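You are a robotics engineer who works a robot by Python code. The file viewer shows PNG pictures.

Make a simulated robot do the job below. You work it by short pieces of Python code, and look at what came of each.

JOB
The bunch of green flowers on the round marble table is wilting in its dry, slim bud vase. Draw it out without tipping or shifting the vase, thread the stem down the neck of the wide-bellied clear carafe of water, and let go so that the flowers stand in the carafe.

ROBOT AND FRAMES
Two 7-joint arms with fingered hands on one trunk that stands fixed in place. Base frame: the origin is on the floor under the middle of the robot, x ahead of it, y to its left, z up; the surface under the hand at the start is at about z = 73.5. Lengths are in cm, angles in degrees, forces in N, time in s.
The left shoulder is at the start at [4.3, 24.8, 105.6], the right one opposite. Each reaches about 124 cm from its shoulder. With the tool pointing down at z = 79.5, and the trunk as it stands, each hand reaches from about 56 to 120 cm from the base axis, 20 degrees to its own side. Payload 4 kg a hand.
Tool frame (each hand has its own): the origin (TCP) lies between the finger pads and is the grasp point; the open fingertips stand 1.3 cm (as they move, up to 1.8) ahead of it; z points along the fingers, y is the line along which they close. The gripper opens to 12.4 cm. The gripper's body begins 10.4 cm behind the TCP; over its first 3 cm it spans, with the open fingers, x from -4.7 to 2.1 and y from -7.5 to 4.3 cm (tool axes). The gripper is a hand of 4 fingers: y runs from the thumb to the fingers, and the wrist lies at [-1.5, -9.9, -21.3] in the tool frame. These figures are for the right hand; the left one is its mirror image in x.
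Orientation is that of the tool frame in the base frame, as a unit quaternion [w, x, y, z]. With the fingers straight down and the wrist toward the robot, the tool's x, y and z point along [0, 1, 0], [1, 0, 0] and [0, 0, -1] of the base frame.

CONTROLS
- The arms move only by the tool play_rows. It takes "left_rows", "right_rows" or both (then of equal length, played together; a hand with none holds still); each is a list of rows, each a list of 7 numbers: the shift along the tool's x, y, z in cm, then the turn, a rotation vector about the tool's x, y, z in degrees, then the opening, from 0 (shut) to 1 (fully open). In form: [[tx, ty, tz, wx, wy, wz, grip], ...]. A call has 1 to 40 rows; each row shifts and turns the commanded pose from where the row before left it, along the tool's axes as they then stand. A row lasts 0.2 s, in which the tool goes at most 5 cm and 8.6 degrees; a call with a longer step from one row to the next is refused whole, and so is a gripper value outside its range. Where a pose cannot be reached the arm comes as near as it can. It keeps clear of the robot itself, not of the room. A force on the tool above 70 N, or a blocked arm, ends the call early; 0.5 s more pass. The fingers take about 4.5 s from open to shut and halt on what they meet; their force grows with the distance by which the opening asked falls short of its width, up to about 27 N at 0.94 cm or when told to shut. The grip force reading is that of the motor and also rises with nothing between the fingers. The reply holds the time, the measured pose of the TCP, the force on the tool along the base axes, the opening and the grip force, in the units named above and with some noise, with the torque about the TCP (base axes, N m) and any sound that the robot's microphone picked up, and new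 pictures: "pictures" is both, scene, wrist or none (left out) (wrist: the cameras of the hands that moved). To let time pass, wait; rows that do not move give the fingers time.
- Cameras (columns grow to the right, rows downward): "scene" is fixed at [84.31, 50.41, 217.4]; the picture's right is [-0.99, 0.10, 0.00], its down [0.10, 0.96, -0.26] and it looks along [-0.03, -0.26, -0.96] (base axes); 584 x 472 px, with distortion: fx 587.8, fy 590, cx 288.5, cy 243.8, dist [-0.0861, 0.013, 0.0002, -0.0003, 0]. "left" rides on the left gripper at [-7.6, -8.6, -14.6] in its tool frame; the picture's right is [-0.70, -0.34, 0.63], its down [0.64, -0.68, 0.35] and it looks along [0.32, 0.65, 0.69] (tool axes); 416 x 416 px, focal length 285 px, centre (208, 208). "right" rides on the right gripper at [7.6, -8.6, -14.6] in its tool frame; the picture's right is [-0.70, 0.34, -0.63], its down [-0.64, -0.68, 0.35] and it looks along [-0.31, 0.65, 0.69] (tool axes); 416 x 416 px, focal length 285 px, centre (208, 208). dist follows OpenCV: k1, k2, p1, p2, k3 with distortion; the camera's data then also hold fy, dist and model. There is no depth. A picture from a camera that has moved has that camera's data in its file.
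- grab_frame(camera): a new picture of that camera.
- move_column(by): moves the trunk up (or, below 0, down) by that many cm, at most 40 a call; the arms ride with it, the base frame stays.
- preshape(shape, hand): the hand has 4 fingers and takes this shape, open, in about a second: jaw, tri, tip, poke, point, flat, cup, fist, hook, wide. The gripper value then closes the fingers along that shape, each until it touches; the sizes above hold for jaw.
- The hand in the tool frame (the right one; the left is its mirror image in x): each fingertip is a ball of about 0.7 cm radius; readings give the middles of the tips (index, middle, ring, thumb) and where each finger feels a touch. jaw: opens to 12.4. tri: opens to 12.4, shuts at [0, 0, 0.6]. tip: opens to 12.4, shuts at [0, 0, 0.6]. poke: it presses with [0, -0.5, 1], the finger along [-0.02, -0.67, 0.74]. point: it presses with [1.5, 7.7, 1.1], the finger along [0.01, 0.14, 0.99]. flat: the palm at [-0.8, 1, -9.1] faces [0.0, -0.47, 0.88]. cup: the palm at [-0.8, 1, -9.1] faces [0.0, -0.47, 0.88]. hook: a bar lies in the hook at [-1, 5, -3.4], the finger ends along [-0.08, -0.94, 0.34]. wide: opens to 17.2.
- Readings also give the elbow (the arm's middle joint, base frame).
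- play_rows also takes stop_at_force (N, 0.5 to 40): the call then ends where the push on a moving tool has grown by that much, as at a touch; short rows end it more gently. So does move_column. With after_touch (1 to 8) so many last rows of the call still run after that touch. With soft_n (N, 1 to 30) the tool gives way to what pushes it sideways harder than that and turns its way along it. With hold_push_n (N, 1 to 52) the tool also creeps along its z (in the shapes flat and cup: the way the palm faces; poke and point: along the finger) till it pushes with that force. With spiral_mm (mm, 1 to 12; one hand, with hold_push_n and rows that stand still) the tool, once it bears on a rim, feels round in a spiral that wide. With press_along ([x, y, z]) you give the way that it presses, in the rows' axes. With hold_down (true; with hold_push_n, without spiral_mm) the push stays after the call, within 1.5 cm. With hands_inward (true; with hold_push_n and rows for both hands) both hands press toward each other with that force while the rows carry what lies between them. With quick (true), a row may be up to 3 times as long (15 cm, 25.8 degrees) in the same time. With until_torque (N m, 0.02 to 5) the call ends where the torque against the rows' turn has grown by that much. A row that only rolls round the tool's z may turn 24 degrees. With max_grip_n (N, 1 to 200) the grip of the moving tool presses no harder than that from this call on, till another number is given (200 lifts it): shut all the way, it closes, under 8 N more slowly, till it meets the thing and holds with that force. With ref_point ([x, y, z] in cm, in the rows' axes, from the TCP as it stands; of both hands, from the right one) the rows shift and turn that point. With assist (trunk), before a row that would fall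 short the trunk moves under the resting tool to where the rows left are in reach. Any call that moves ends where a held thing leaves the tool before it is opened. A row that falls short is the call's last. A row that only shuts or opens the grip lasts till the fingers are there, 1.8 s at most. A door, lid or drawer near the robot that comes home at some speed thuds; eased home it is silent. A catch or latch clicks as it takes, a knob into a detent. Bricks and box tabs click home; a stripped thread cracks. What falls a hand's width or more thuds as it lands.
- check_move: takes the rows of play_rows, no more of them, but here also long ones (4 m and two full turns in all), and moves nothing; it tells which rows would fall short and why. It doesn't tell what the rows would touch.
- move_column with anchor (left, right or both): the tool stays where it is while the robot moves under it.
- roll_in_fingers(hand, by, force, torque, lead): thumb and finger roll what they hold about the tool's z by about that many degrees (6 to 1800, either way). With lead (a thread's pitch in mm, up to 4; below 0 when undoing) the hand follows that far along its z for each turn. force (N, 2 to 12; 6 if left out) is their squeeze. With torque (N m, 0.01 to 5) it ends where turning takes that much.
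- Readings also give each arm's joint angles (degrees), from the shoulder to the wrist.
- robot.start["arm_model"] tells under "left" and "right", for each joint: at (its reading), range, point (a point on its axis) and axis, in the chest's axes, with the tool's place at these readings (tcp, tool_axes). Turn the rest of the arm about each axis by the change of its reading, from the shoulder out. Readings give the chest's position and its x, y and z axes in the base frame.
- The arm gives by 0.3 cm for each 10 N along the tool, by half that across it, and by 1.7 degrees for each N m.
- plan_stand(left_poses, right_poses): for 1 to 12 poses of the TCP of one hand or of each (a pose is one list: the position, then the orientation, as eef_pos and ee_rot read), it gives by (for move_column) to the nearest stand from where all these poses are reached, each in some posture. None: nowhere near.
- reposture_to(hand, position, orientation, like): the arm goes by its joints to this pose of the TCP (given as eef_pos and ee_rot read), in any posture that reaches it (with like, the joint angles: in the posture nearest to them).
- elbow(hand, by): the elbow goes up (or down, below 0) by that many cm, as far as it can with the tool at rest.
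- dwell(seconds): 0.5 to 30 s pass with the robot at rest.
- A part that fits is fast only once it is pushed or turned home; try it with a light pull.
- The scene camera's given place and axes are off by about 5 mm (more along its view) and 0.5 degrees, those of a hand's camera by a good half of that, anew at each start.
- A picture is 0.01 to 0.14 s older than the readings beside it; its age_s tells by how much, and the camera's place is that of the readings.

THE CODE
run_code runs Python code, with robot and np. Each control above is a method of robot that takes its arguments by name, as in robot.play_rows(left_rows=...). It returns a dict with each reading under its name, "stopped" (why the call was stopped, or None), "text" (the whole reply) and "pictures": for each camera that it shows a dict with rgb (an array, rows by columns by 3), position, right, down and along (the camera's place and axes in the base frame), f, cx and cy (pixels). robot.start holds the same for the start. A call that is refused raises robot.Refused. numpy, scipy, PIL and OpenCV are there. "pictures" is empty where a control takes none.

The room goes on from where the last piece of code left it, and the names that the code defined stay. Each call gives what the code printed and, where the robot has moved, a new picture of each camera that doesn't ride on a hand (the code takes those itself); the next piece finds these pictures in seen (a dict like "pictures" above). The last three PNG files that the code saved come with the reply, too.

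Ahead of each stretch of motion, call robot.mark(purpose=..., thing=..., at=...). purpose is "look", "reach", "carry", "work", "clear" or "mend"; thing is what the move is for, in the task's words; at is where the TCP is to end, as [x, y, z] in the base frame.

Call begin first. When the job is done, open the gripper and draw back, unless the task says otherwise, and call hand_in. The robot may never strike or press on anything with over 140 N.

Request:
begin()

```text
The code runs in /workdir/runs/start0.
clock: 0.0
left_eef_pos: [58.01, 35.2, 119.36]
left_ee_rot: [0.001, 0.707, 0.707, 0.0]
left_force: [0.3, 0.5, 0.7]
left_moment: [-0.01, -0.01, 0.01]
left_grip_width: 12.39
left_grip_force: 0.2
left_shape: jaw
left_fingertips: [[-0.8, 6.9, 0.52], [0.96, 6.91, 0.56], [2.62, 6.99, -0.03], [0.04, -6.87, 0.16]]
left_joint angles: [8.3, 128.9, 26.1, 119.1, 109.6, -60.8, 45.3]
left_elbow: [8.05, 64.24, 139.28]
right_eef_pos: [74.79, -9.38, 109.52]
right_ee_rot: [0.0, 0.707, 0.707, -0.001]
right_force: [0.2, 0.1, 0.1]
right_moment: [0.01, 0.03, 0.0]
right_grip_width: 12.37
right_grip_force: 0.2
right_shape: jaw
right_fingertips: [[0.79, 6.93, 0.49], [-0.89, 6.94, 0.59], [-2.56, 7.0, 0.05], [-0.07, -6.86, 0.11]]
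right_joint angles: [103.6, 34.6, -65.7, 105.0, -114.8, 100.3, -117.6]
right_elbow: [48.49, -51.73, 110.64]
trunk travel left (down, up): [-21.9, 25.8]
chest position: [0.9, 0.11, 105.91]
chest axes: [[0.9864, -0.0002, -0.1641], [0.0, 1.0, -0.0014], [0.1641, 0.0014, 0.9864]]
at 0 s; pictures: scene
```

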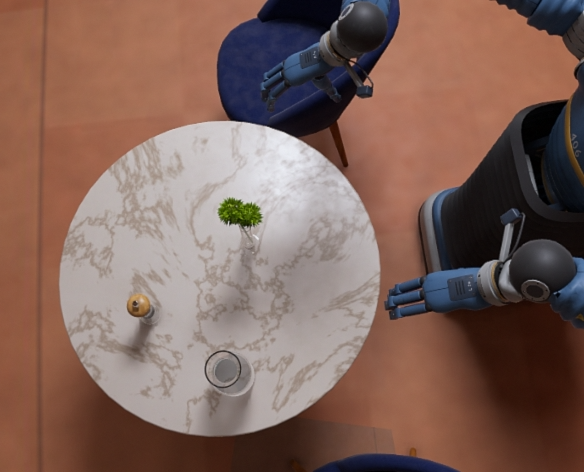

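```python
from PIL import Image
import cv2
print(robot.start.keys())
print(robot.start['arm_model'])
def cam(c):
    r=robot.grab_frame(camera=c)
    return r['pictures'][c] if 'pictures' in r else r
S=cam('scene');L=cam('left');R=cam('right')
for c in (S,L,R): print({k:v for k,v in c.items() if k!='rgb'})
Image.fromarray(S['rgb']).crop((110,170,330,420)).resize((880,1000),Image.LANCZOS).save('s.png')
Image.fromarray(L['rgb']).resize((832,832),Image.LANCZOS).save('l.png')
Image.fromarray(R['rgb']).resize((832,832),Image.LANCZOS).save('r.png')
S0,L0,R0=S,L,R
```

```text
dict_keys(['stopped', 'text', 'clock', 'left_eef_pos', 'left_ee_rot', 'left_force', 'left_moment', 'left_grip_width', 'left_grip_force', 'left_shape', 'left_fingertips', 'left_joint angles', 'left_elbow', 'right_eef_pos', 'right_ee_rot', 'right_force', 'right_moment', 'right_grip_width', 'right_grip_force', 'right_shape', 'right_fingertips', 'right_joint angles', 'right_elbow', 'trunk travel left (down, up)', 'chest position', 'chest axes', 'pictures', 'arm_model'])
{'left': {'at': [8.32, 128.9, 26.09, 119.06, 109.64, -60.76, 45.28], 'range': [[-66.0, 170.0], [-23.0, 147.0], [-147.0, 147.0], [2.0, 144.0], [-164.0, 164.0], [-115.0, 115.0], [-172.0, 172.0]], 'point': [[3.49, 16.13, 0.16], [3.48, 24.66, 0.17], [2.02, 36.79, 9.88], [1.66, 64.07, 34.25], [14.79, 56.55, 38.77], [40.16, 36.33, 42.38], [44.16, 36.34, 38.6]], 'axis': [[0.0002, -1.0, -0.0014], [0.9888, 0.0, 0.1492], [0.0938, -0.7774, -0.622], [0.539, 0.5649, -0.6247], [-0.7773, 0.6194, -0.1106], [-0.4868, -0.7034, -0.518], [-0.7275, -0.0017, 0.6861]], 'slides': [False, False, False, False, False, False, False], 'tcp': [53.51, 34.88, 23.02], 'tool_axes': [[-0.001, 1.0, 0.0015], [0.9858, 0.0007, 0.1681], [0.1681, 0.0016, -0.9858]]}, 'right': {'at': [103.59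, 34.61, -65.73, 105.0, -114.84, 100.26, -117.63], 'range': [[-66.0, 170.0], [-23.0, 147.0], [-147.0, 147.0], [2.0, 144.0], [-164.0, 164.0], [-115.0, 115.0], [-172.0, 172.0]], 'point': [[3.49, -16.42, 0.12], [3.49, -24.95, 0.11], [15.96, -33.81, 3.17], [46.53, -51.75, 12.23], [52.56, -39.67, 20.41], [58.55, -11.23, 35.28], [62.55, -11.23, 31.5]], 'axis': [[0.0002, -1.0, -0.0014], [0.2394, 0.0014, -0.9709], [0.7992, -0.5681, 0.1962], [-0.4448, -0.3395, 0.8288], [0.1836, 0.8712, 0.4554], [-0.6087, 0.4645, -0.6432], [0.7268, 0.0015, -0.6868]], 'slides': [False, False, False, False, False, False, False], 'tcp': [71.88, -9.7, 15.91], 'tool_axes': [[-0.0005, 1.0, 0.0016], [0.9859, 0.0002, 0.1672], [0.1672, 0.0017, -0.9859]]}}
{'position': array([ 84.31,  50.41, 217.4 ]), 'right': array([-0.995 ,  0.1001,  0.    ]), 'down': array([ 0.0965,  0.9594, -0.2649]), 'along': array([-0.0265, -0.2635, -0.9643]), 'f': 587.8, 'cx': 288.5, 'cy': 243.8, 'fy': 590.0, 'dist': array([-0.0861,  0.013 ,  0.0002, -0.0003,  0.    ]), 'model': 'radial', 'age_s': 0.097}
{'position': array([ 49.27,  27.66, 134.09]), 'right': array([-0.335 , -0.6979, -0.633 ]), 'down': array([-0.6827,  0.6429, -0.3473]), 'along': array([ 0.6493,  0.3159, -0.6918]), 'f': 284.9, 'cx': 208.0, 'cy': 208.0, 'age_s': 0.116}
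{'position': array([ 66.22,  -1.77, 124.22]), 'right': array([ 0.3382, -0.6957,  0.6338]), 'down': array([-0.682 , -0.6452, -0.3444]), 'along': array([ 0.6486, -0.3157, -0.6926]), 'f': 284.9, 'cx': 208.0, 'cy': 208.0, 'age_s': 0.121}
at 0 s; pictures: s.png, l.png, r.png
```

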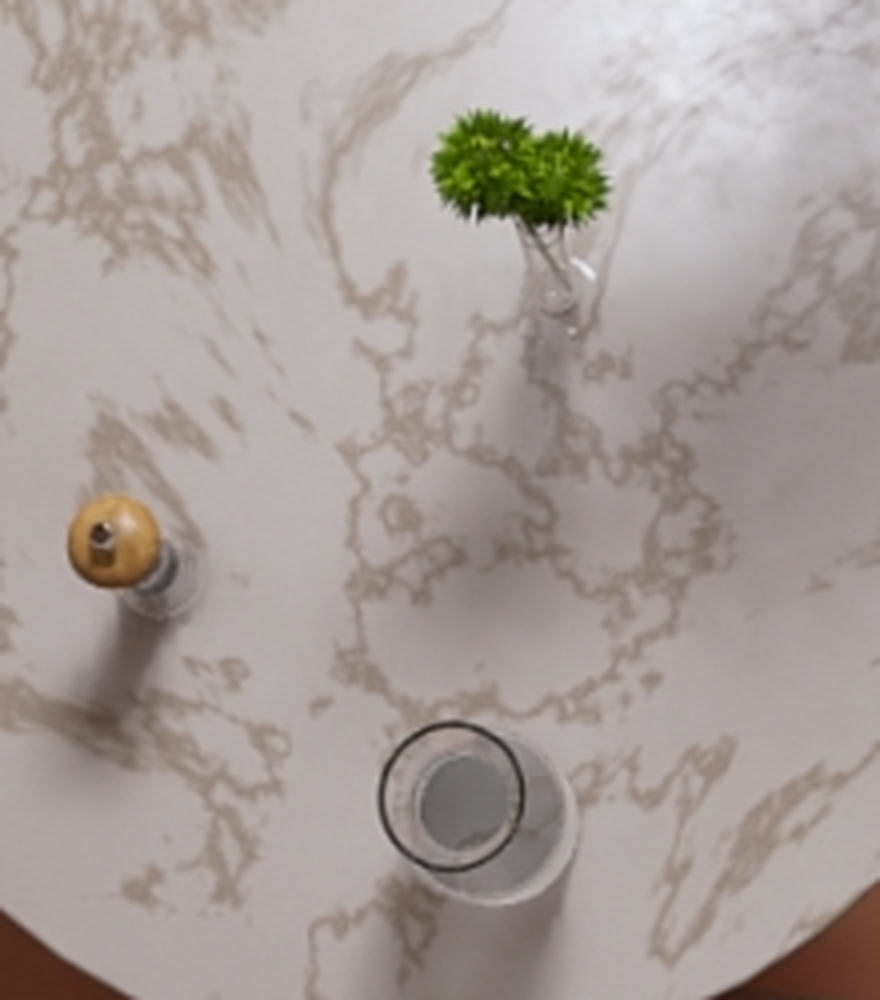

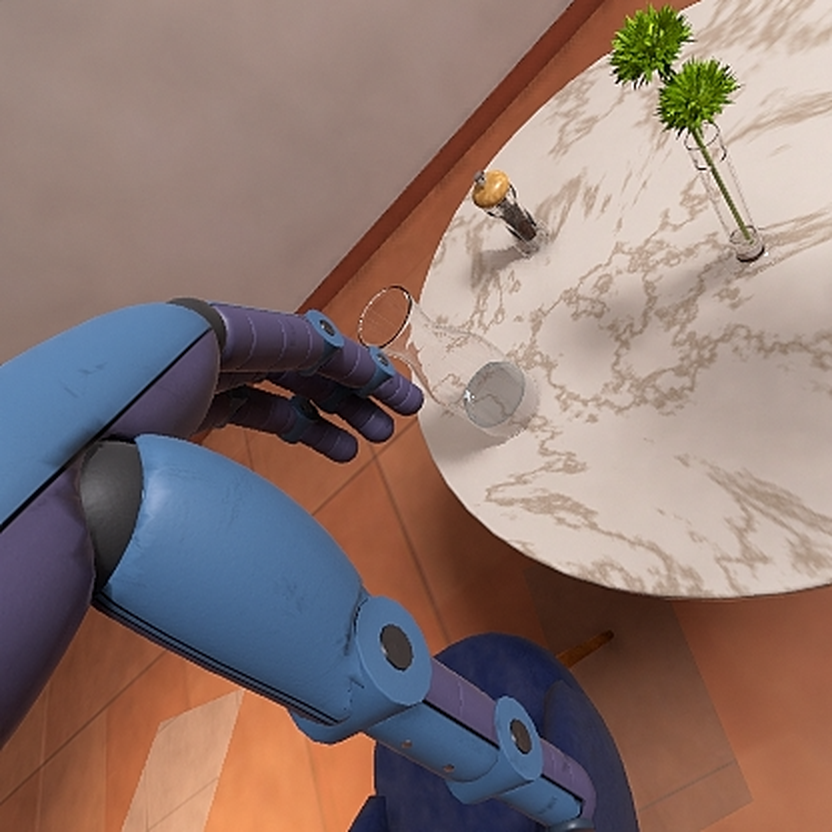

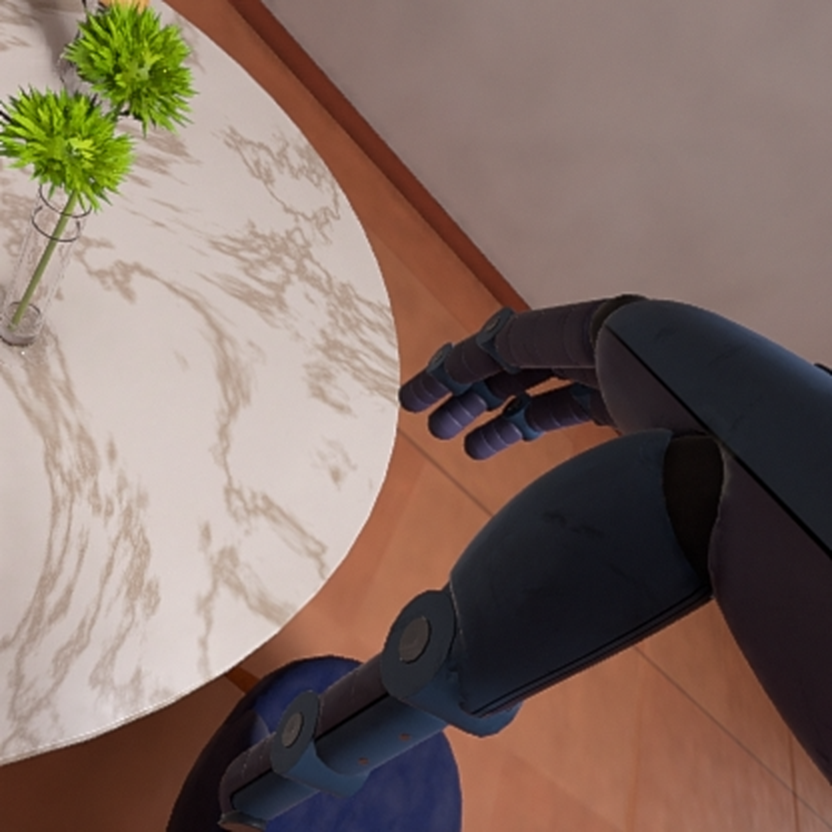

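```python
def avg(c,n=6):
    fs=[cam(c) for _ in range(n)]
    o=dict(fs[-1]); o['rgb']=np.mean([f['rgb'].astype(float) for f in fs],0).astype(np.uint8); return o
S0=avg('scene');L0=avg('left');R0=avg('right')
from PIL import ImageDraw
def zoom(c,box,k,name,pts=None,grid=10):
    im=Image.fromarray(c['rgb']).crop(box).resize(((box[2]-box[0])*k,(box[3]-box[1])*k),Image.BICUBIC)
    d=ImageDraw.Draw(im)
    for x in range((box[0]//grid+1)*grid,box[2],grid):
        X=(x+.5-box[0])*k; d.line([X,0,X,6],fill='red'); d.text((X-8,7),str(x),fill='blue')
    for y in range((box[1]//grid+1)*grid,box[3],grid):
        Y=(y+.5-box[1])*k; d.line([0,Y,6,Y],fill='red'); d.text((8,Y-5),str(y),fill='blue')
    if pts is not None:
        for p in pts:
            X=(p[0]+.5-box[0])*k;Y=(p[1]+.5-box[1])*k
            d.ellipse([X-1.5,Y-1.5,X+1.5,Y+1.5],fill='red')
    im.save(name)
zoom(L0,(290,0,410,140),8,'l.png')
zoom(R0,(0,0,120,190),6,'r.png')
zoom(S0,(205,185,285,265),12,'s.png')
```

```text
at 0 s; pictures: l.png, r.png, s.png
```

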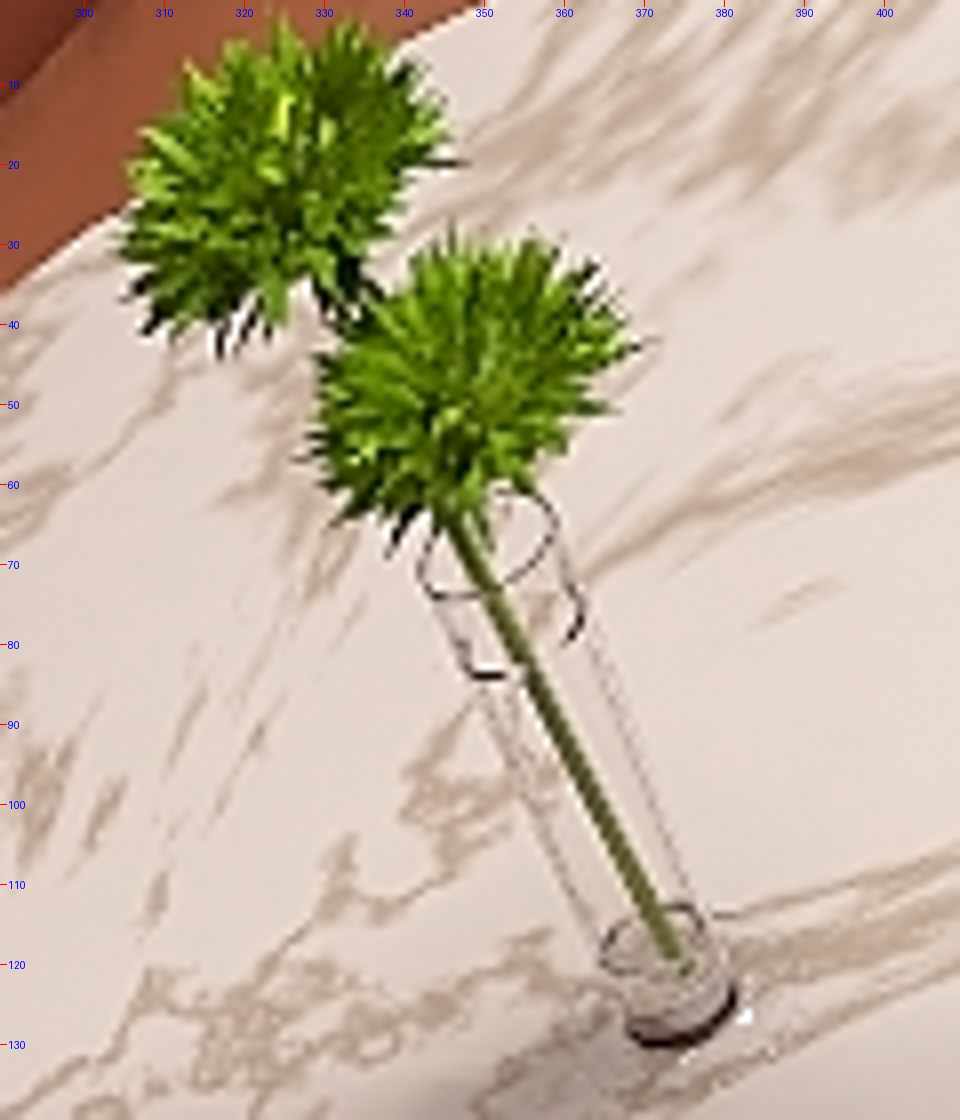

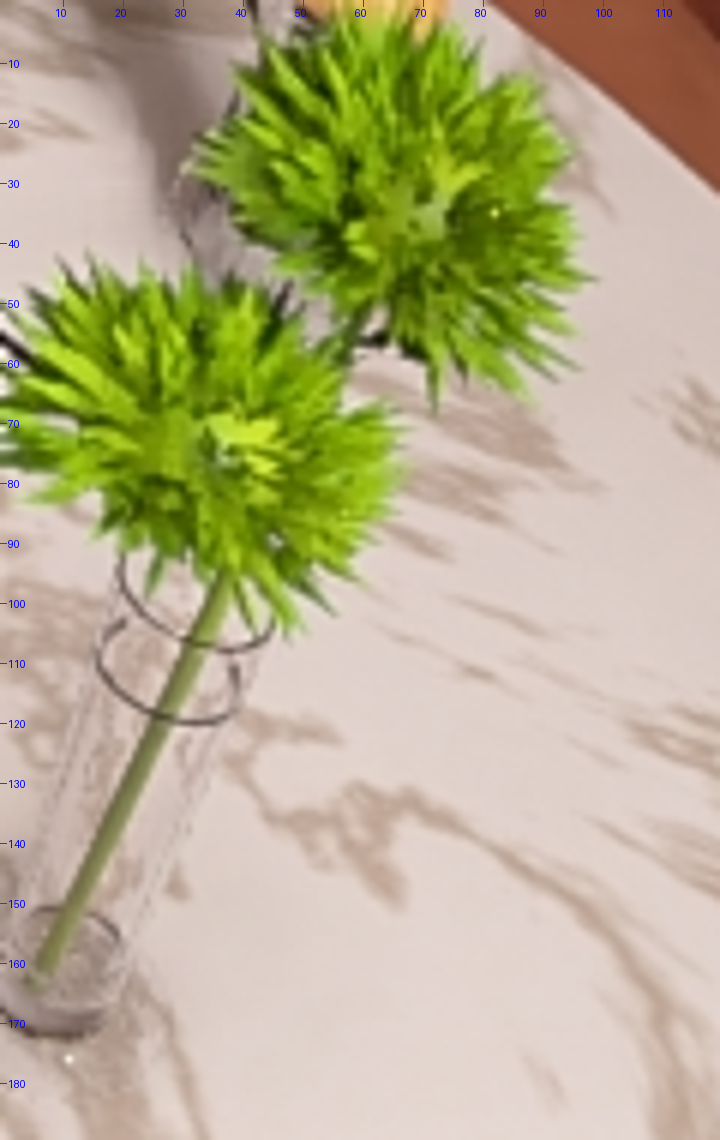

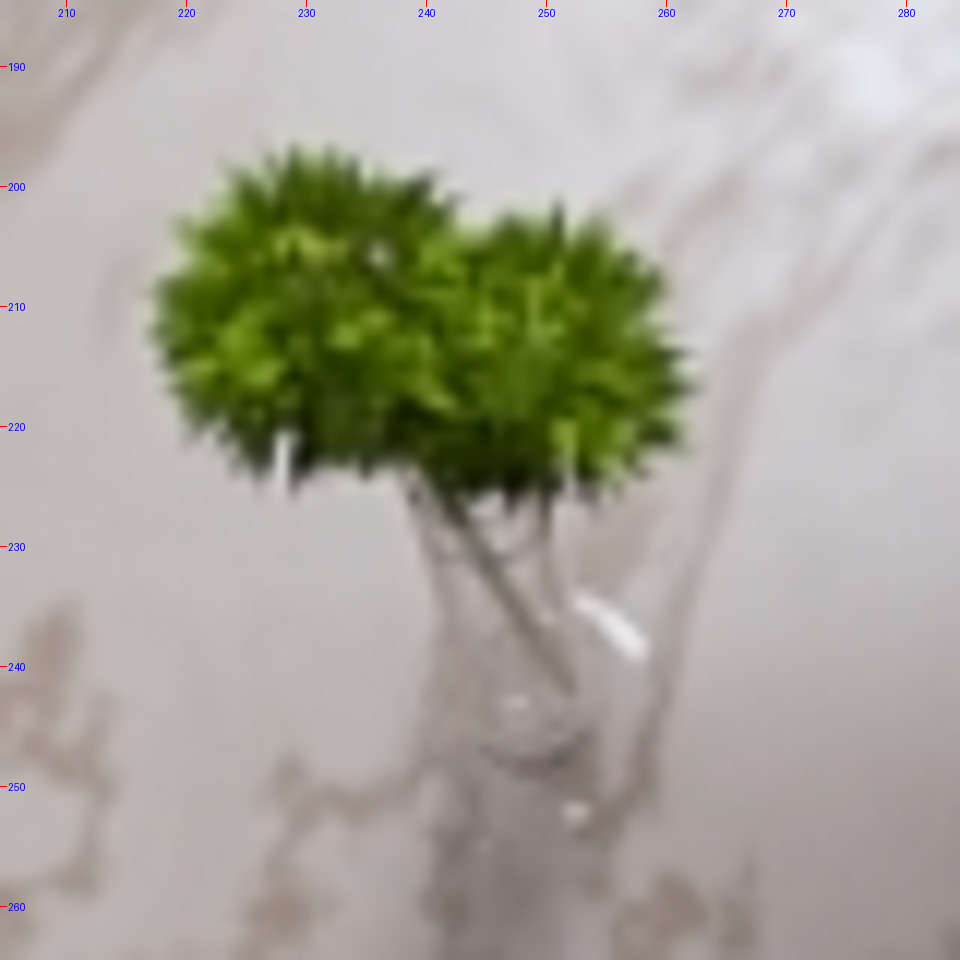

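```python
def ray(c,u,v):
    if 'dist' in c and c.get('dist') is not None:
        K=np.array([[c['f'],0,c['cx']],[0,c['fy'],c['cy']],[0,0,1]])
        x,y=cv2.undistortPoints(np.array([[[u,v]]],float),K,np.array(c['dist']))[0,0]
    else: x,y=(u-c['cx'])/c['f'],(v-c['cy'])/c['f']
    d=x*np.array(c['right'])+y*np.array(c['down'])+np.array(c['along'])
    return np.array(c['position'],float),d/np.linalg.norm(d)
def proj(c,P):
    P=np.atleast_2d(P)-c['position']
    x=P@c['right']/(P@c['along']);y=P@c['down']/(P@c['along'])
    if c.get('dist') is not None:
        k1,k2,p1,p2,k3=c['dist'];r2=x*x+y*y;s=1+k1*r2+k2*r2*r2
        x,y=x*s+2*p1*x*y+p2*(r2+2*x*x),y*s+p1*(r2+2*y*y)+2*p2*x*y
    return np.stack([c['cx']+c['f']*x,c['cy']+c.get('fy',c['f'])*y],1)
def tri(*obs):
    A=np.zeros((3,3));b=np.zeros(3)
    for c,u,v in obs:
        o,d=ray(c,u,v);M=np.eye(3)-np.outer(d,d);A+=M;b+=M@o
    P=np.linalg.solve(A,b)
    res=[np.linalg.norm(np.cross(P-ray(c,u,v)[0],ray(c,u,v)[1])) for c,u,v in obs]
    return P.round(2),np.round(res,2)
def onz(c,u,v,z):
    o,d=ray(c,u,v);return o+d*(z-o[2])/d[2]
print('stem end',tri((L0,375,121),(R0,5.5,164),(S0,252,242)),tri((L0,375,121),(R0,5.5,164)))
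print('bloomA',tri((L0,324,22),(R0,65,30),(S0,231,210.5)))
print('bloomB',tri((L0,348,47),(R0,32,72),(S0,249,214)))
print('vase rim',tri((L0,350.7,67.3),(R0,33,97)))
print('vase ring2',tri((L0,354.5,77.7),(R0,27.5,111),(S0,245,226.5)))
print('vase base',tri((L0,373.8,124.5),(R0,8,165),(S0,249,243.8)))
zoom(L0,(165,130,285,230),9,'l.png')
zoom(S0,(190,335,270,410),12,'s.png')
```

```text
stem end (array([89.21, 10.38, 76.14]), array([0.25, 0.34, 0.24])) (array([88.61, 10.35, 76.97]), array([0.12, 0.12]))
bloomA (array([ 92.12,  10.49, 101.69]), array([0.19, 0.25, 0.17]))
bloomB (array([88.56, 10.26, 97.65]), array([0.22, 0.27, 0.22]))
vase rim (array([89.72, 10.3 , 92.7 ]), array([0.01, 0.01]))
vase ring2 (array([90.09, 10.38, 89.56]), array([0.19, 0.22, 0.15]))
vase base (array([90.05, 10.43, 74.39]), array([0.13, 0.3 , 0.26]))
at 0 s; pictures: l.png, s.png
```

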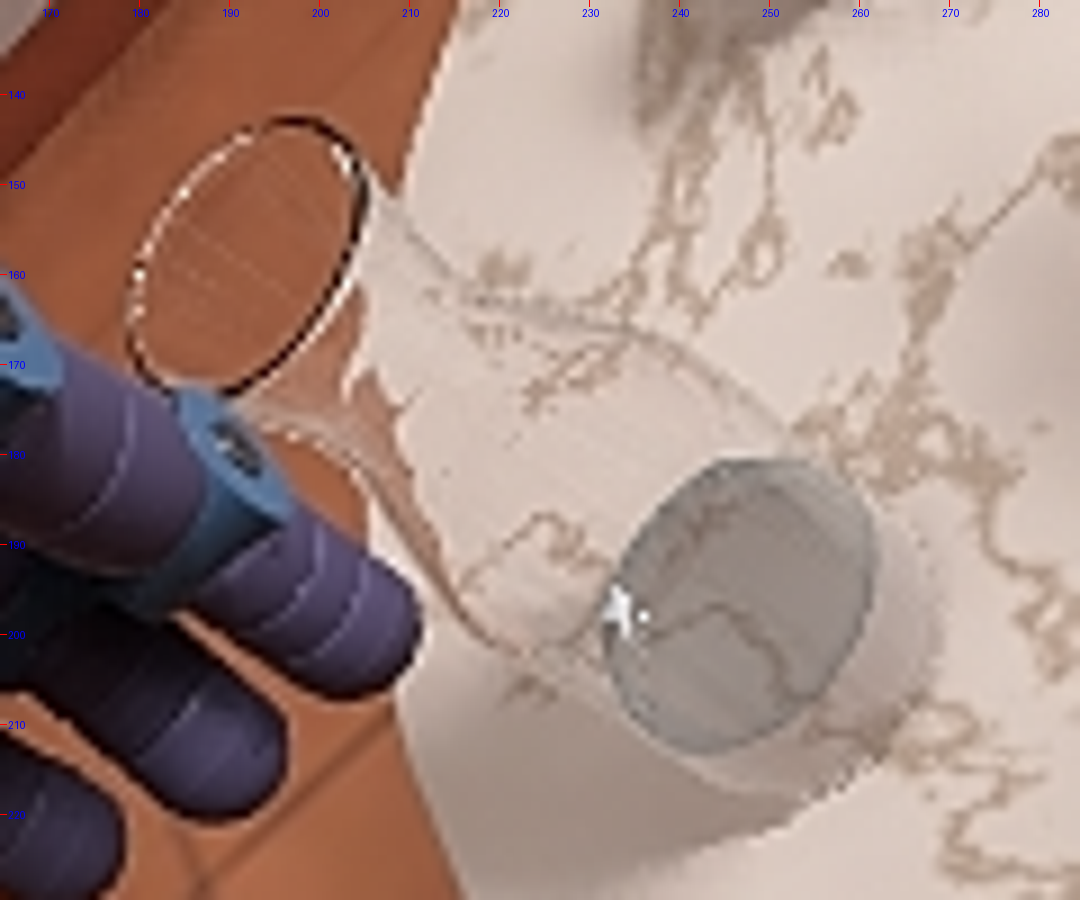

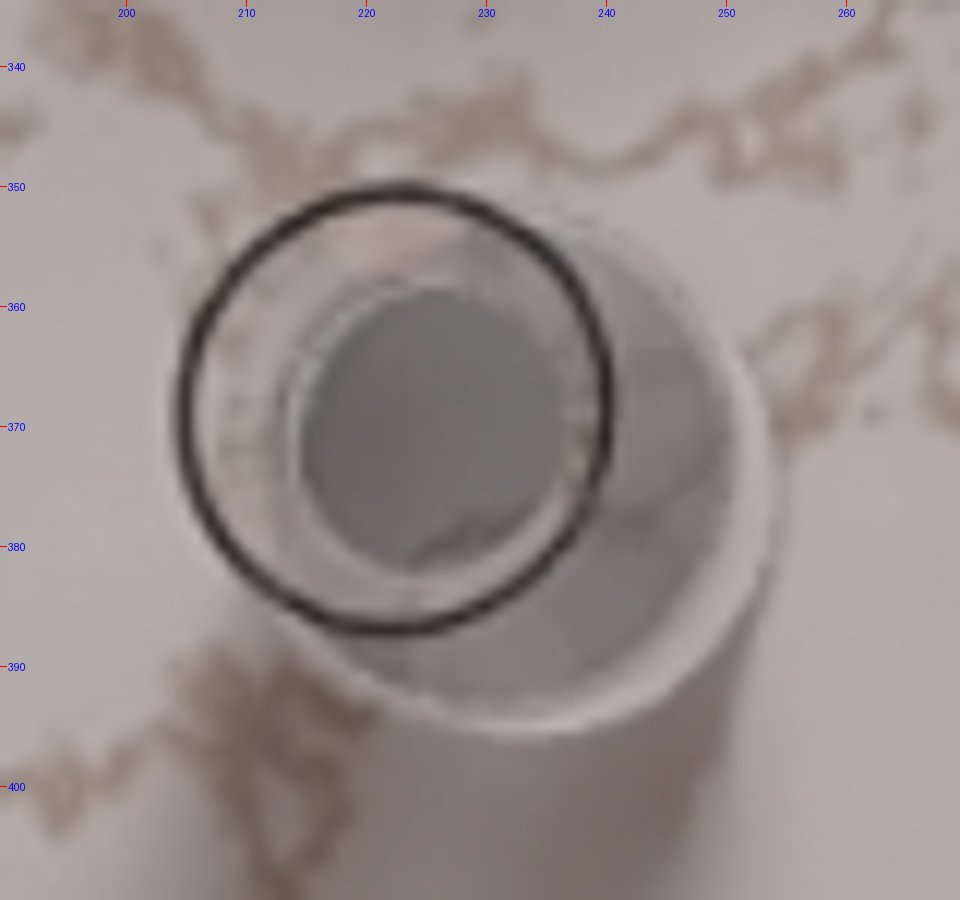

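```python
print('carafe rim',tri((L0,192,158.3),(S0,222.4,368.6)))
print('water',tri((L0,246.3,196.8),(S0,232,373.5)))
P,_=tri((L0,192,158.3),(S0,222.4,368.6))
print('r',17.7*np.dot(P-S0['position'],S0['along'])/588)
print('mill',tri((L0,239.5,87.5),(S0,135.2,303.3)))
# ortho-rectify table from each camera
def ortho(c,z,x0=60,x1=130,y0=-15,y1=55,res=0.1):
    xs=np.arange(x0,x1,res);ys=np.arange(y0,y1,res)
    X,Y=np.meshgrid(xs,ys);P=np.stack([X.ravel(),Y.ravel(),np.full(X.size,z)],1)
    uv=proj(c,P).astype(np.float32)
    return cv2.remap(c['rgb'],uv[:,0].reshape(X.shape),uv[:,1].reshape(X.shape),cv2.INTER_CUBIC)
os_=[ortho(c,73.5) for c in (S0,L0,R0)]
for o,n in zip(os_,'slr'): Image.fromarray(o).save(n+'.png')
```

```text
carafe rim (array([96.7 , 42.21, 98.23]), array([0.09, 0.09]))
water (array([96.71, 42.21, 76.85]), array([0.23, 0.23]))
r 3.5143529408163263
mill (array([116.14,  25.28,  88.43]), array([0.09, 0.09]))
at 0 s; pictures: s.png, l.png, r.png
```

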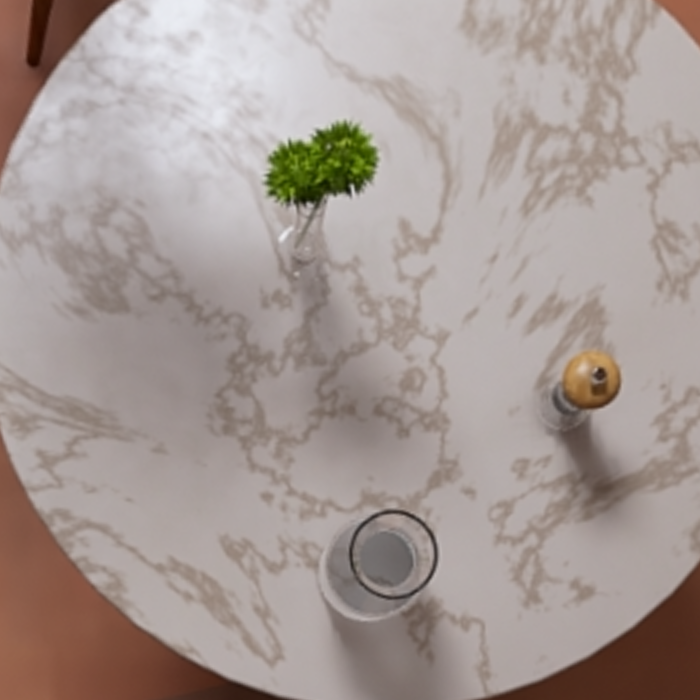

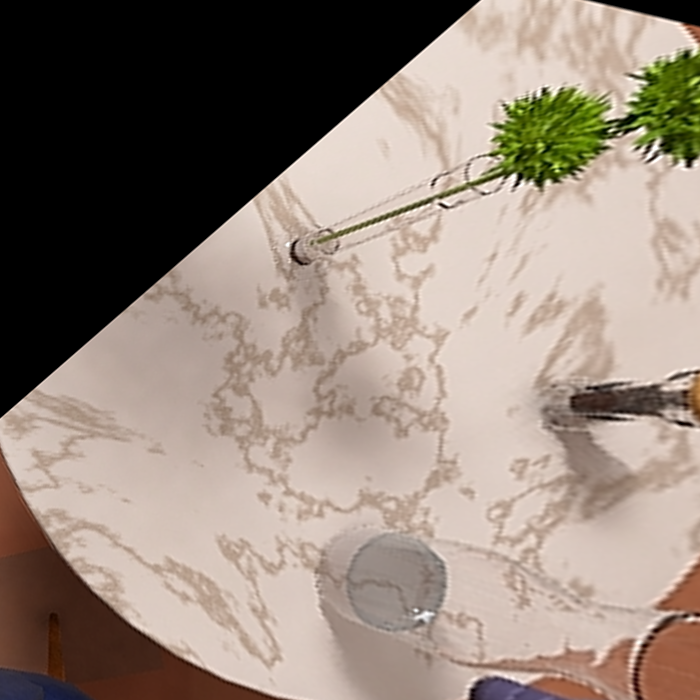

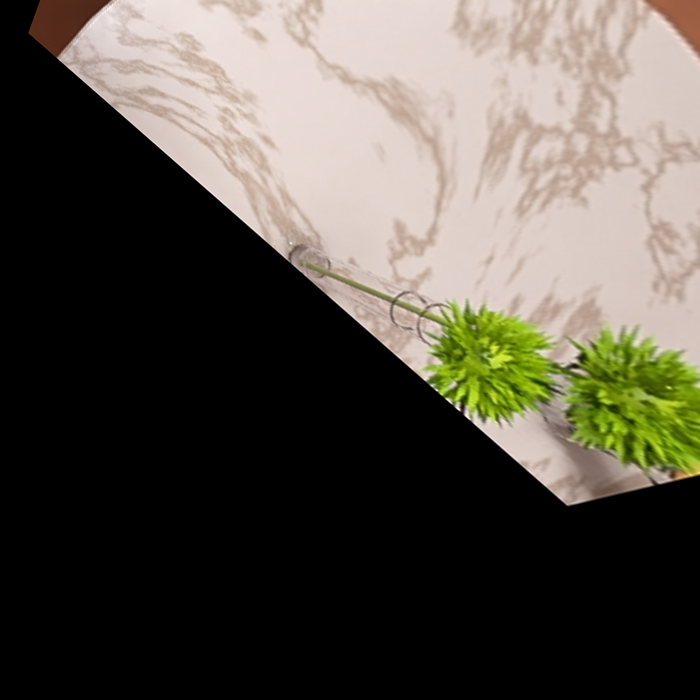

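```python
from scipy.spatial.transform import Rotation as Rot, Slerp
from scipy.optimize import least_squares
def hp(o):
    g=cv2.cvtColor(o,cv2.COLOR_RGB2GRAY).astype(np.float32)
    return cv2.GaussianBlur(g,(0,0),1.5)/(cv2.GaussianBlur(g,(0,0),10)+1)
def matches(c1,c2,z=73.5,box=(60,130,-18,55),thr=0.8):
    o1,o2=ortho(c1,z,*box),ortho(c2,z,*box);a,b=hp(o1),hp(o2);out=[]
    def okm(o):
        o=o.astype(int);m=(o.min(2)>70)&(np.abs(o[...,0]-o[...,2])<60)&(o[...,1]-o[...,0]<8);return m
    m1,m2=okm(o1),okm(o2);h=25;s=16
    for y in range(h+s,a.shape[0]-h-s,20):
        for x in range(h+s,a.shape[1]-h-s,20):
            if not(m1[y-h-8:y+h+8,x-h-8:x+h+8].all() and m2[y-h-s:y+h+s,x-h-s:x+h+s].all()):continue
            t=a[y-h:y+h,x-h:x+h]
            if t.std()<0.015: continue
            gy,gx=np.gradient(t);ev=np.linalg.eigvalsh([[np.sum(gx*gx),np.sum(gx*gy)],[np.sum(gx*gy),np.sum(gy*gy)]])
            if ev[0]/ev[1]<0.3: continue
            r=cv2.matchTemplate(b[y-h-s:y+h+s,x-h-s:x+h+s],t,cv2.TM_CCOEFF_NORMED)
            _,mx,_,(i,j)=cv2.minMaxLoc(r)
            if mx<thr or i in(0,2*s) or j in (0,2*s):continue
            di=(r[j,i-1]-r[j,i+1])/(2*(r[j,i-1]-2*r[j,i]+r[j,i+1]));dj=(r[j-1,i]-r[j+1,i])/(2*(r[j-1,i]-2*r[j,i]+r[j+1,i]))
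            P1=[box[0]+x*.1,box[2]+y*.1,z];P2=[box[0]+(x+i+di-s)*.1,box[2]+(y+j+dj-s)*.1,z]
            out.append((proj(c1,np.array(P1))[0],proj(c2,np.array(P2))[0],np.subtract(P2,P1)))
    return out
def adj(c,p):
    M=np.stack([c['right'],c['down'],c['along']],1);M2=M@Rot.from_rotvec(np.radians(p[3:6])).as_matrix()
    o=dict(c);o['position']=c['position']+M@p[:3];o['right'],o['down'],o['along']=M2.T;return o
mSL,mSR,mLR=matches(S0,L0),matches(S0,R0),matches(L0,R0)
for m in (mSL,mSR,mLR): print(len(m),np.mean([k[2] for k in m],0) if m else None)
def res(p):
    s,l,r=adj(S0,p[:6]),adj(L0,p[6:12]),adj(R0,p[12:18]);z=73.5+p[18];o=[]
    for a,b,m in((s,l,mSL),(s,r,mSR),(l,r,mLR)):
        for u1,u2,_ in m:o+=list((onz(a,*u1,z)-onz(b,*u2,z))[:2]/0.1)
    o+=list(p/np.array([.3,.3,.6,.3,.3,.3]+[.17,.17,.3,.17,.17,.17]*2+[.3]))
    return np.array(o)
sol=least_squares(res,np.zeros(19),loss='soft_l1');pc=sol.x;print(pc.round(2),np.std(sol.fun))
s,l,r=adj(S0,pc[:6]),adj(L0,pc[6:12]),adj(R0,pc[12:18])
print('stem end',tri((l,375,121),(r,5.5,164),(s,252,242)))
print('bloomA',tri((l,324,22),(r,65,30),(s,231,210.5)))
print('bloomB',tri((l,348,47),(r,32,72),(s,249,214)))
print('vase rim',tri((l,350.7,67.3),(r,33,97)))
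print('vase ring2',tri((l,354.5,77.7),(r,27.5,111),(s,245,226.5)))
print('vase base',tri((l,373.8,124.5),(r,8,165),(s,249,243.8)))
print('carafe rim',tri((l,192,158.3),(s,222.4,368.6)))
print('water',tri((l,246.3,196.8),(s,232,373.5)))
def q2R(q): return Rot.from_quat([q[1],q[2],q[3],q[0]])
def R2q(R): x,y,z,w=R.as_quat();return [w,x,y,z]
def side(head,up=(0,0,1)):
    x=np.array(up,float);x/=np.linalg.norm(x);z=np.array([np.cos(np.radians(head)),np.sin(np.radians(head)),0]);z-=x*(z@x);z/=np.linalg.norm(z)
    return Rot.from_matrix(np.stack([x,np.cross(z,x),z],1))
def rows_from(p0,R0_,poses):
    rows=[]
    for p,R_,g in poses:
        rows.append(list(R0_.inv().apply(np.array(p)-p0))+list(np.degrees((R0_.inv()*R_).as_rotvec()))+[float(g)]);p0=np.array(p,float);R0_=R_
    return [[float(v) for v in r] for r in rows]
st=robot.start
p0=np.array(st['right_eef_pos']);Rr=q2R(st['right_ee_rot'])
up=(0.14,0,1)
print(robot.check_move(right_rows=rows_from(p0,Rr,[((91,-2,95),side(90,up),.5),((91.5,10,94),side(90,up),.5),((90,10,120),side(90),.5),((97,42,121),side(60),.5),((98,42,100),side(60),.5)]))['text'])
print(robot.check_move(right_rows=rows_from(p0,Rr,[((91,-2,95),side(90,up),.5),((96,6,98),side(135,up),.5),((92,10,98),side(135,up),.5),((90,10,118),side(135),.5),((97,42,125),side(60),.5),((98,42,100),side(60),.5)]))['text'])
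```

```text
186 [-0.20323703 -0.03193108  0.        ]
76 [-0.64666128  0.09963845  0.        ]
12 [-0.58010953  0.35811534  0.        ]
[-0.01  0.06 -0.29  0.04  0.2   0.14  0.05 -0.02  0.07 -0.03 -0.01  0.2
 -0.02  0.   -0.03  0.1   0.28 -0.35  0.11] 0.2693649638892935
stem end (array([88.97, 10.32, 76.2 ]), array([0.12, 0.09, 0.1 ]))
bloomA (array([ 91.82,  10.47, 101.77]), array([0.08, 0.09, 0.06]))
bloomB (array([88.29, 10.24, 97.73]), array([0.1 , 0.08, 0.08]))
vase rim (array([89.84, 10.26, 92.44]), array([0.05, 0.05]))
vase ring2 (array([89.82, 10.35, 89.66]), array([0.07, 0.05, 0.09]))
vase base (array([89.81, 10.37, 74.46]), array([0.05, 0.01, 0.05]))
carafe rim (array([96.42, 42.17, 98.33]), array([0.01, 0.01]))
water (array([96.34, 42.19, 77.16]), array([0.18, 0.18]))
every row is in reach
right fingertips at the last pose, as now bent (base frame): [[104.2, 38.9, 100.9], [104.2, 38.9, 99.2], [104.0, 38.4, 97.5], [92.0, 45.4, 100.1]]
right hand would fall short: row 6 (row 6: the arm would meet the robot's body; short by 4.0 cm and 0.0 degrees; another posture of the arm reaches the last pose; with assist the robot looks for a place from which the rows are in reach)
right fingertips at the last pose, as now bent (base frame): [[104.2, 38.9, 100.9], [104.2, 38.9, 99.2], [104.0, 38.4, 97.5], [92.0, 45.4, 100.1]]
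at 0 s; pictures: scene
```

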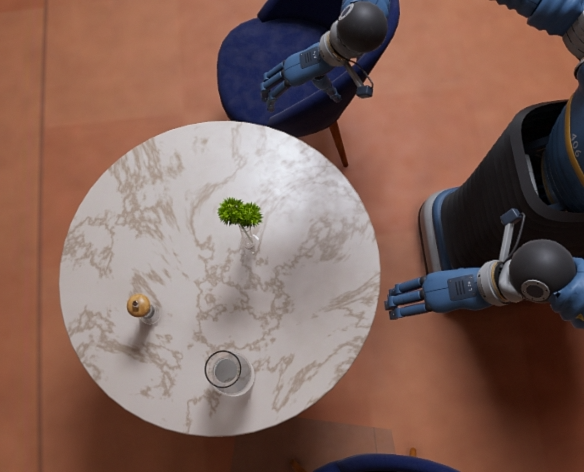

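```python
from scipy.interpolate import PchipInterpolator
cmd={'p':p0.copy(),'R':Rr,'g':1.0}
def path(wps,vmax=4.0,wmax=7.0,ease=True,start=None):
    c=start or cmd
    P=np.array([c['p']]+[w[0] for w in wps],float);Rs=Rot.concatenate([c['R']]+[w[1] for w in wps]);G=[c['g']]+[w[2] for w in wps]
    d=[max(np.linalg.norm(P[i+1]-P[i])/vmax,np.degrees((Rs[i].inv()*Rs[i+1]).magnitude())/wmax,1e-3) for i in range(len(wps))]
    T=np.r_[0,np.cumsum(d)];f=PchipInterpolator(T,P);sl=Slerp(T,Rs)
    n=int(np.ceil(T[-1]))
    while True:
        w=np.minimum(1,np.minimum(np.arange(1,n+1),np.arange(n,0,-1))/3) if ease else np.ones(n)
        t=np.minimum(np.cumsum(w)/w.sum()*T[-1],T[-1])
        poses=[(f(k),sl(k),np.interp(k,T,G)) for k in t]
        rows=np.array(rows_from(c['p'],c['R'],poses))
        if np.linalg.norm(rows[:,:3],axis=1).max()<=min(4.95,vmax*1.1) and np.linalg.norm(rows[:,3:6],axis=1).max()<=min(8.5,wmax*1.1):break
        n+=1
    return rows.tolist(),poses
def show(r):
    for k in ('stopped','clock','right_eef_pos','right_ee_rot','right_force','right_moment','right_grip_width','right_grip_force','right_fingertips','right_joint angles','right_elbow','left_eef_pos'):print(k,r.get(k))
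    for k in r:
        if k not in robot.start: print(k,r[k])
def go(wps,vmax=4.0,wmax=7.0,ease=True,**kw):
    rows,poses=path(wps,vmax,wmax,ease)
    t=robot.check_move(right_rows=rows)['text']
    if 'every row is in reach' not in t: print(t);raise Exception('not in reach')
    r=robot.play_rows(right_rows=rows,**kw)
    if r['stopped']: cmd.update(p=np.array(r['right_eef_pos']),R=q2R(r['right_ee_rot']))
    else: cmd.update(p=np.array(poses[-1][0]),R=poses[-1][1],g=poses[-1][2])
    print(len(rows),'rows');show(r);return r
def upright(c,center,fpx=1600,size=(800,900),name=None,pts=None):
    a=np.array(center,float)-c['position'];a/=np.linalg.norm(a);rt=np.cross(a,[0,0,1]);rt/=np.linalg.norm(rt);dn=np.cross(a,rt)
    v=dict(position=c['position'],right=rt,down=dn,along=a,f=fpx,cx=size[0]/2,cy=size[1]/2)
    U,V=np.meshgrid(np.arange(size[0]),np.arange(size[1]))
    D=((U-v['cx'])/fpx)[...,None]*rt+((V-v['cy'])/fpx)[...,None]*dn+a
    uv=proj(c,c['position']+D.reshape(-1,3)).astype(np.float32)
    v['rgb']=cv2.remap(c['rgb'],uv[:,0].reshape(U.shape),uv[:,1].reshape(U.shape),cv2.INTER_CUBIC)
    if name:
        im=v['rgb'].copy()
        if pts is not None:
            for u in proj(v,np.array(pts,float)):cv2.circle(im,(int(round(u[0])),int(round(u[1]))),2,(255,0,0),-1)
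        Image.fromarray(im).save(name)
    return v
def circ(c,r,n=24): a=np.linspace(0,2*np.pi,n,endpoint=False);return np.array(c)+r*np.stack([np.cos(a),np.sin(a),0*a],1)
def look(): return adj(avg('scene'),pc[:6]),adj(avg('left'),pc[6:12]),adj(avg('right'),pc[12:18])
s0,l0,r0=s,l,r
robot.mark(purpose='reach',thing='stem of the green flowers',at=[91.2,-2,94.8])
rr=go([((91.2,-2,94.8),side(90,up),1.0)])
s1,l1,r1=look()
v1=upright(r1,(90.5,10.3,95),name='r.png',pts=circ((89.82,10.35,92.44),1.6))
Image.fromarray(r1['rgb']).resize((832,832),Image.LANCZOS).save('r2.png')
```

```text
14 rows
stopped stopped in row 14 (right hand): the arm was blocked (forearm on something outside); the commanded pose is now the measured one
clock 4.0
right_eef_pos [89.97, -2.88, 96.03]
right_ee_rot [-0.493, 0.566, 0.502, 0.429]
right_force [0.4, 0.6, -0.2]
right_moment [-0.01, -0.02, 0.02]
right_grip_width 12.37
right_grip_force 0.0
right_fingertips [[0.79, 6.93, 0.49], [-0.89, 6.94, 0.59], [-2.56, 7.0, 0.05], [-0.07, -6.86, 0.11]]
right_joint angles [66.4, 33.7, -46.4, 90.7, -97.6, 34.7, -109.4]
right_elbow [43.45, -51.49, 83.51]
left_eef_pos [58.01, 35.24, 119.39]
right joints allow a turn about the tool's z of [360.0, -30.0]
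the right forearm leant on something, up to 41 N 
stops so far 1
stopped in row 14 (right hand) the arm was blocked (forearm on something outside); the commanded pose is now the measured one
at 4 s; pictures: scene, r.png, r2.png
```

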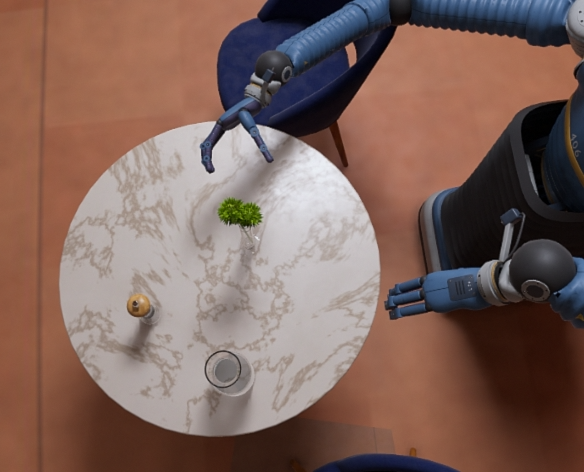

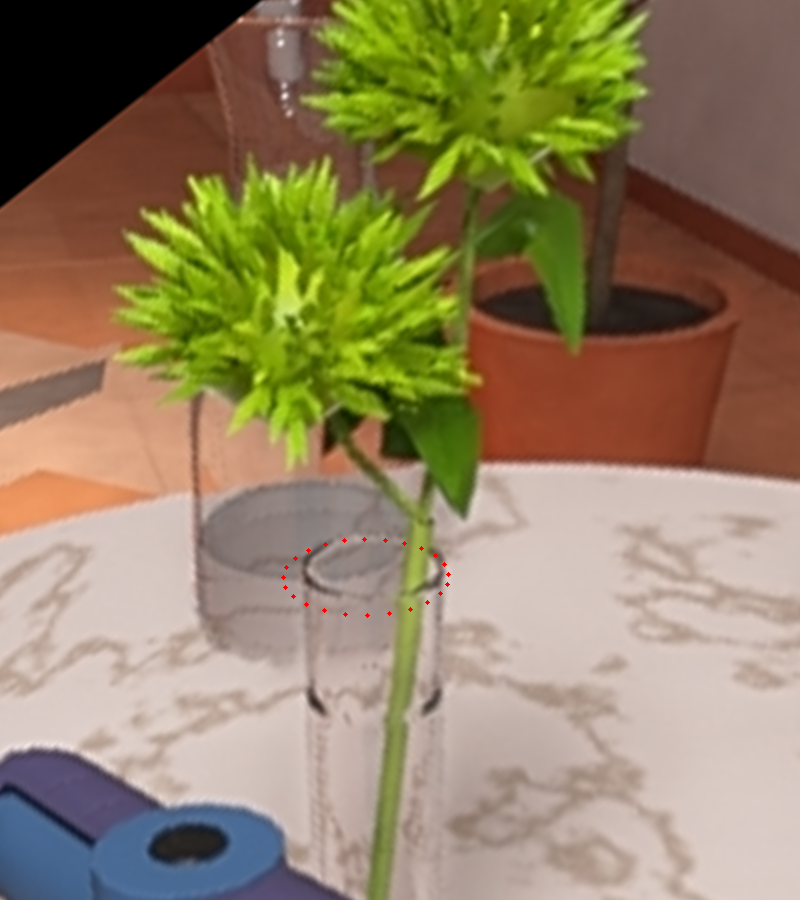

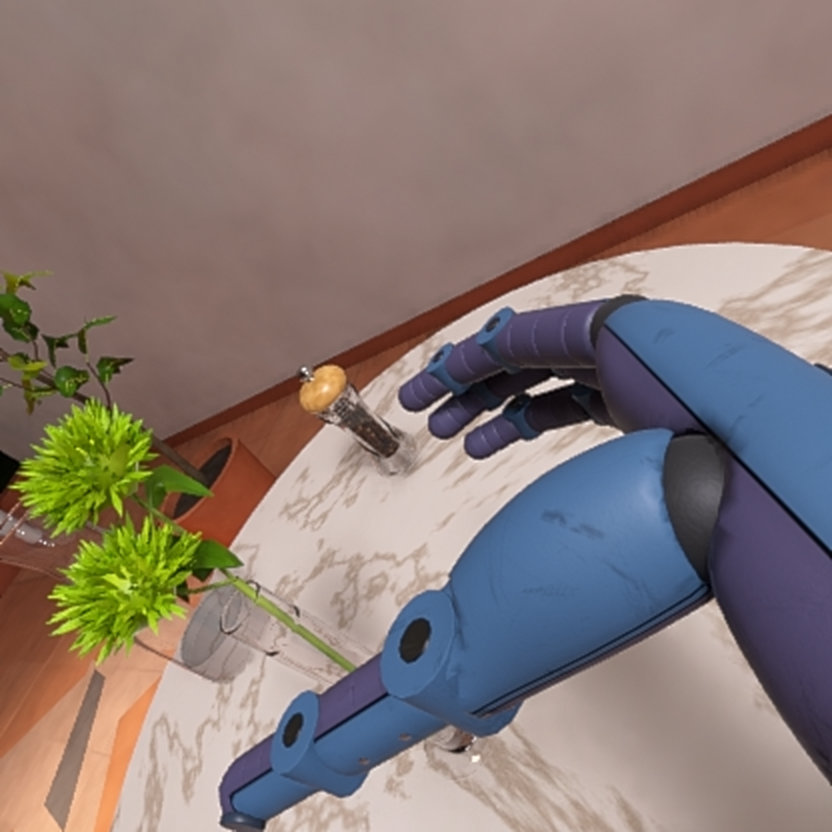

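```python
print(rr['text'])
robot.mark(purpose='mend',thing='right elbow, up and off the chair back',at=list(map(float,cmd['p'])))
rr=robot.elbow(hand='right',by=20);show(rr)
s2,l2,r2=look()
a=np.concatenate([S0['rgb'][0:180,200:420],s2['rgb'][0:180,200:420]],1)
Image.fromarray(a).resize((1320,540),Image.LANCZOS).save('s.png')
d=np.abs(S0['rgb'].astype(int)-s2['rgb']).clip(0,85)*3
Image.fromarray(d.astype(np.uint8)).resize((1168,944)).save('d.png')
v2=upright(r2,(90.5,10.3,97),name='r.png')
```

```text
clock: 4.0
left_eef_pos: [58.01, 35.24, 119.39]
left_ee_rot: [0.0, 0.707, 0.707, -0.001]
left_force: [-0.1, -0.2, 1.2]
left_moment: [0.01, 0.02, -0.02]
left_grip_width: 12.39
left_grip_force: 0.1
left_shape: jaw
left_fingertips: [[-0.8, 6.9, 0.52], [0.96, 6.91, 0.56], [2.62, 6.99, -0.03], [0.04, -6.87, 0.16]]
left_joint angles: [8.4, 128.8, 26.1, 118.9, 109.8, -60.9, 45.1]
left_elbow: [7.87, 64.26, 139.21]
right_eef_pos: [89.97, -2.88, 96.03]
right_ee_rot: [-0.493, 0.566, 0.502, 0.429]
right_force: [0.4, 0.6, -0.2]
right_moment: [-0.01, -0.02, 0.02]
right_grip_width: 12.37
right_grip_force: 0.0
right_shape: jaw
right_fingertips: [[0.79, 6.93, 0.49], [-0.89, 6.94, 0.59], [-2.56, 7.0, 0.05], [-0.07, -6.86, 0.11]]
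right_joint angles: [66.4, 33.7, -46.4, 90.7, -97.6, 34.7, -109.4]
right_elbow: [43.45, -51.49, 83.51]
right joints allow a turn about the tool's z of: [360.0, -30.0]
the right forearm leant on something, up to 41 N
trunk travel left (down, up): [-21.9, 25.9]
chest position: [0.93, 0.17, 105.96]
chest axes: [[0.9863, -0.0002, -0.165], [0.0, 1.0, -0.0012], [0.165, 0.0012, 0.9863]]
stops so far: 1
stopped in row 14 (right hand): the arm was blocked (forearm on something outside); the commanded pose is now the measured one
stopped None
clock 6.0
right_eef_pos [90.02, -2.93, 95.99]
right_ee_rot [-0.493, 0.567, 0.502, 0.428]
right_force [-0.1, 0.8, -0.1]
right_moment [0.01, -0.02, -0.02]
right_grip_width 12.37
right_grip_force 0.1
right_fingertips [[0.79, 6.93, 0.49], [-0.89, 6.94, 0.59], [-2.56, 7.0, 0.05], [-0.07, -6.86, 0.11]]
right_joint angles [96.7, 42.7, -93.1, 90.6, -54.0, 7.9, -127.9]
right_elbow [45.13, -57.16, 103.26]
left_eef_pos [58.03, 35.2, 119.37]
stops so far 1
at 6 s; pictures: scene, s.png, d.png, r.png
```

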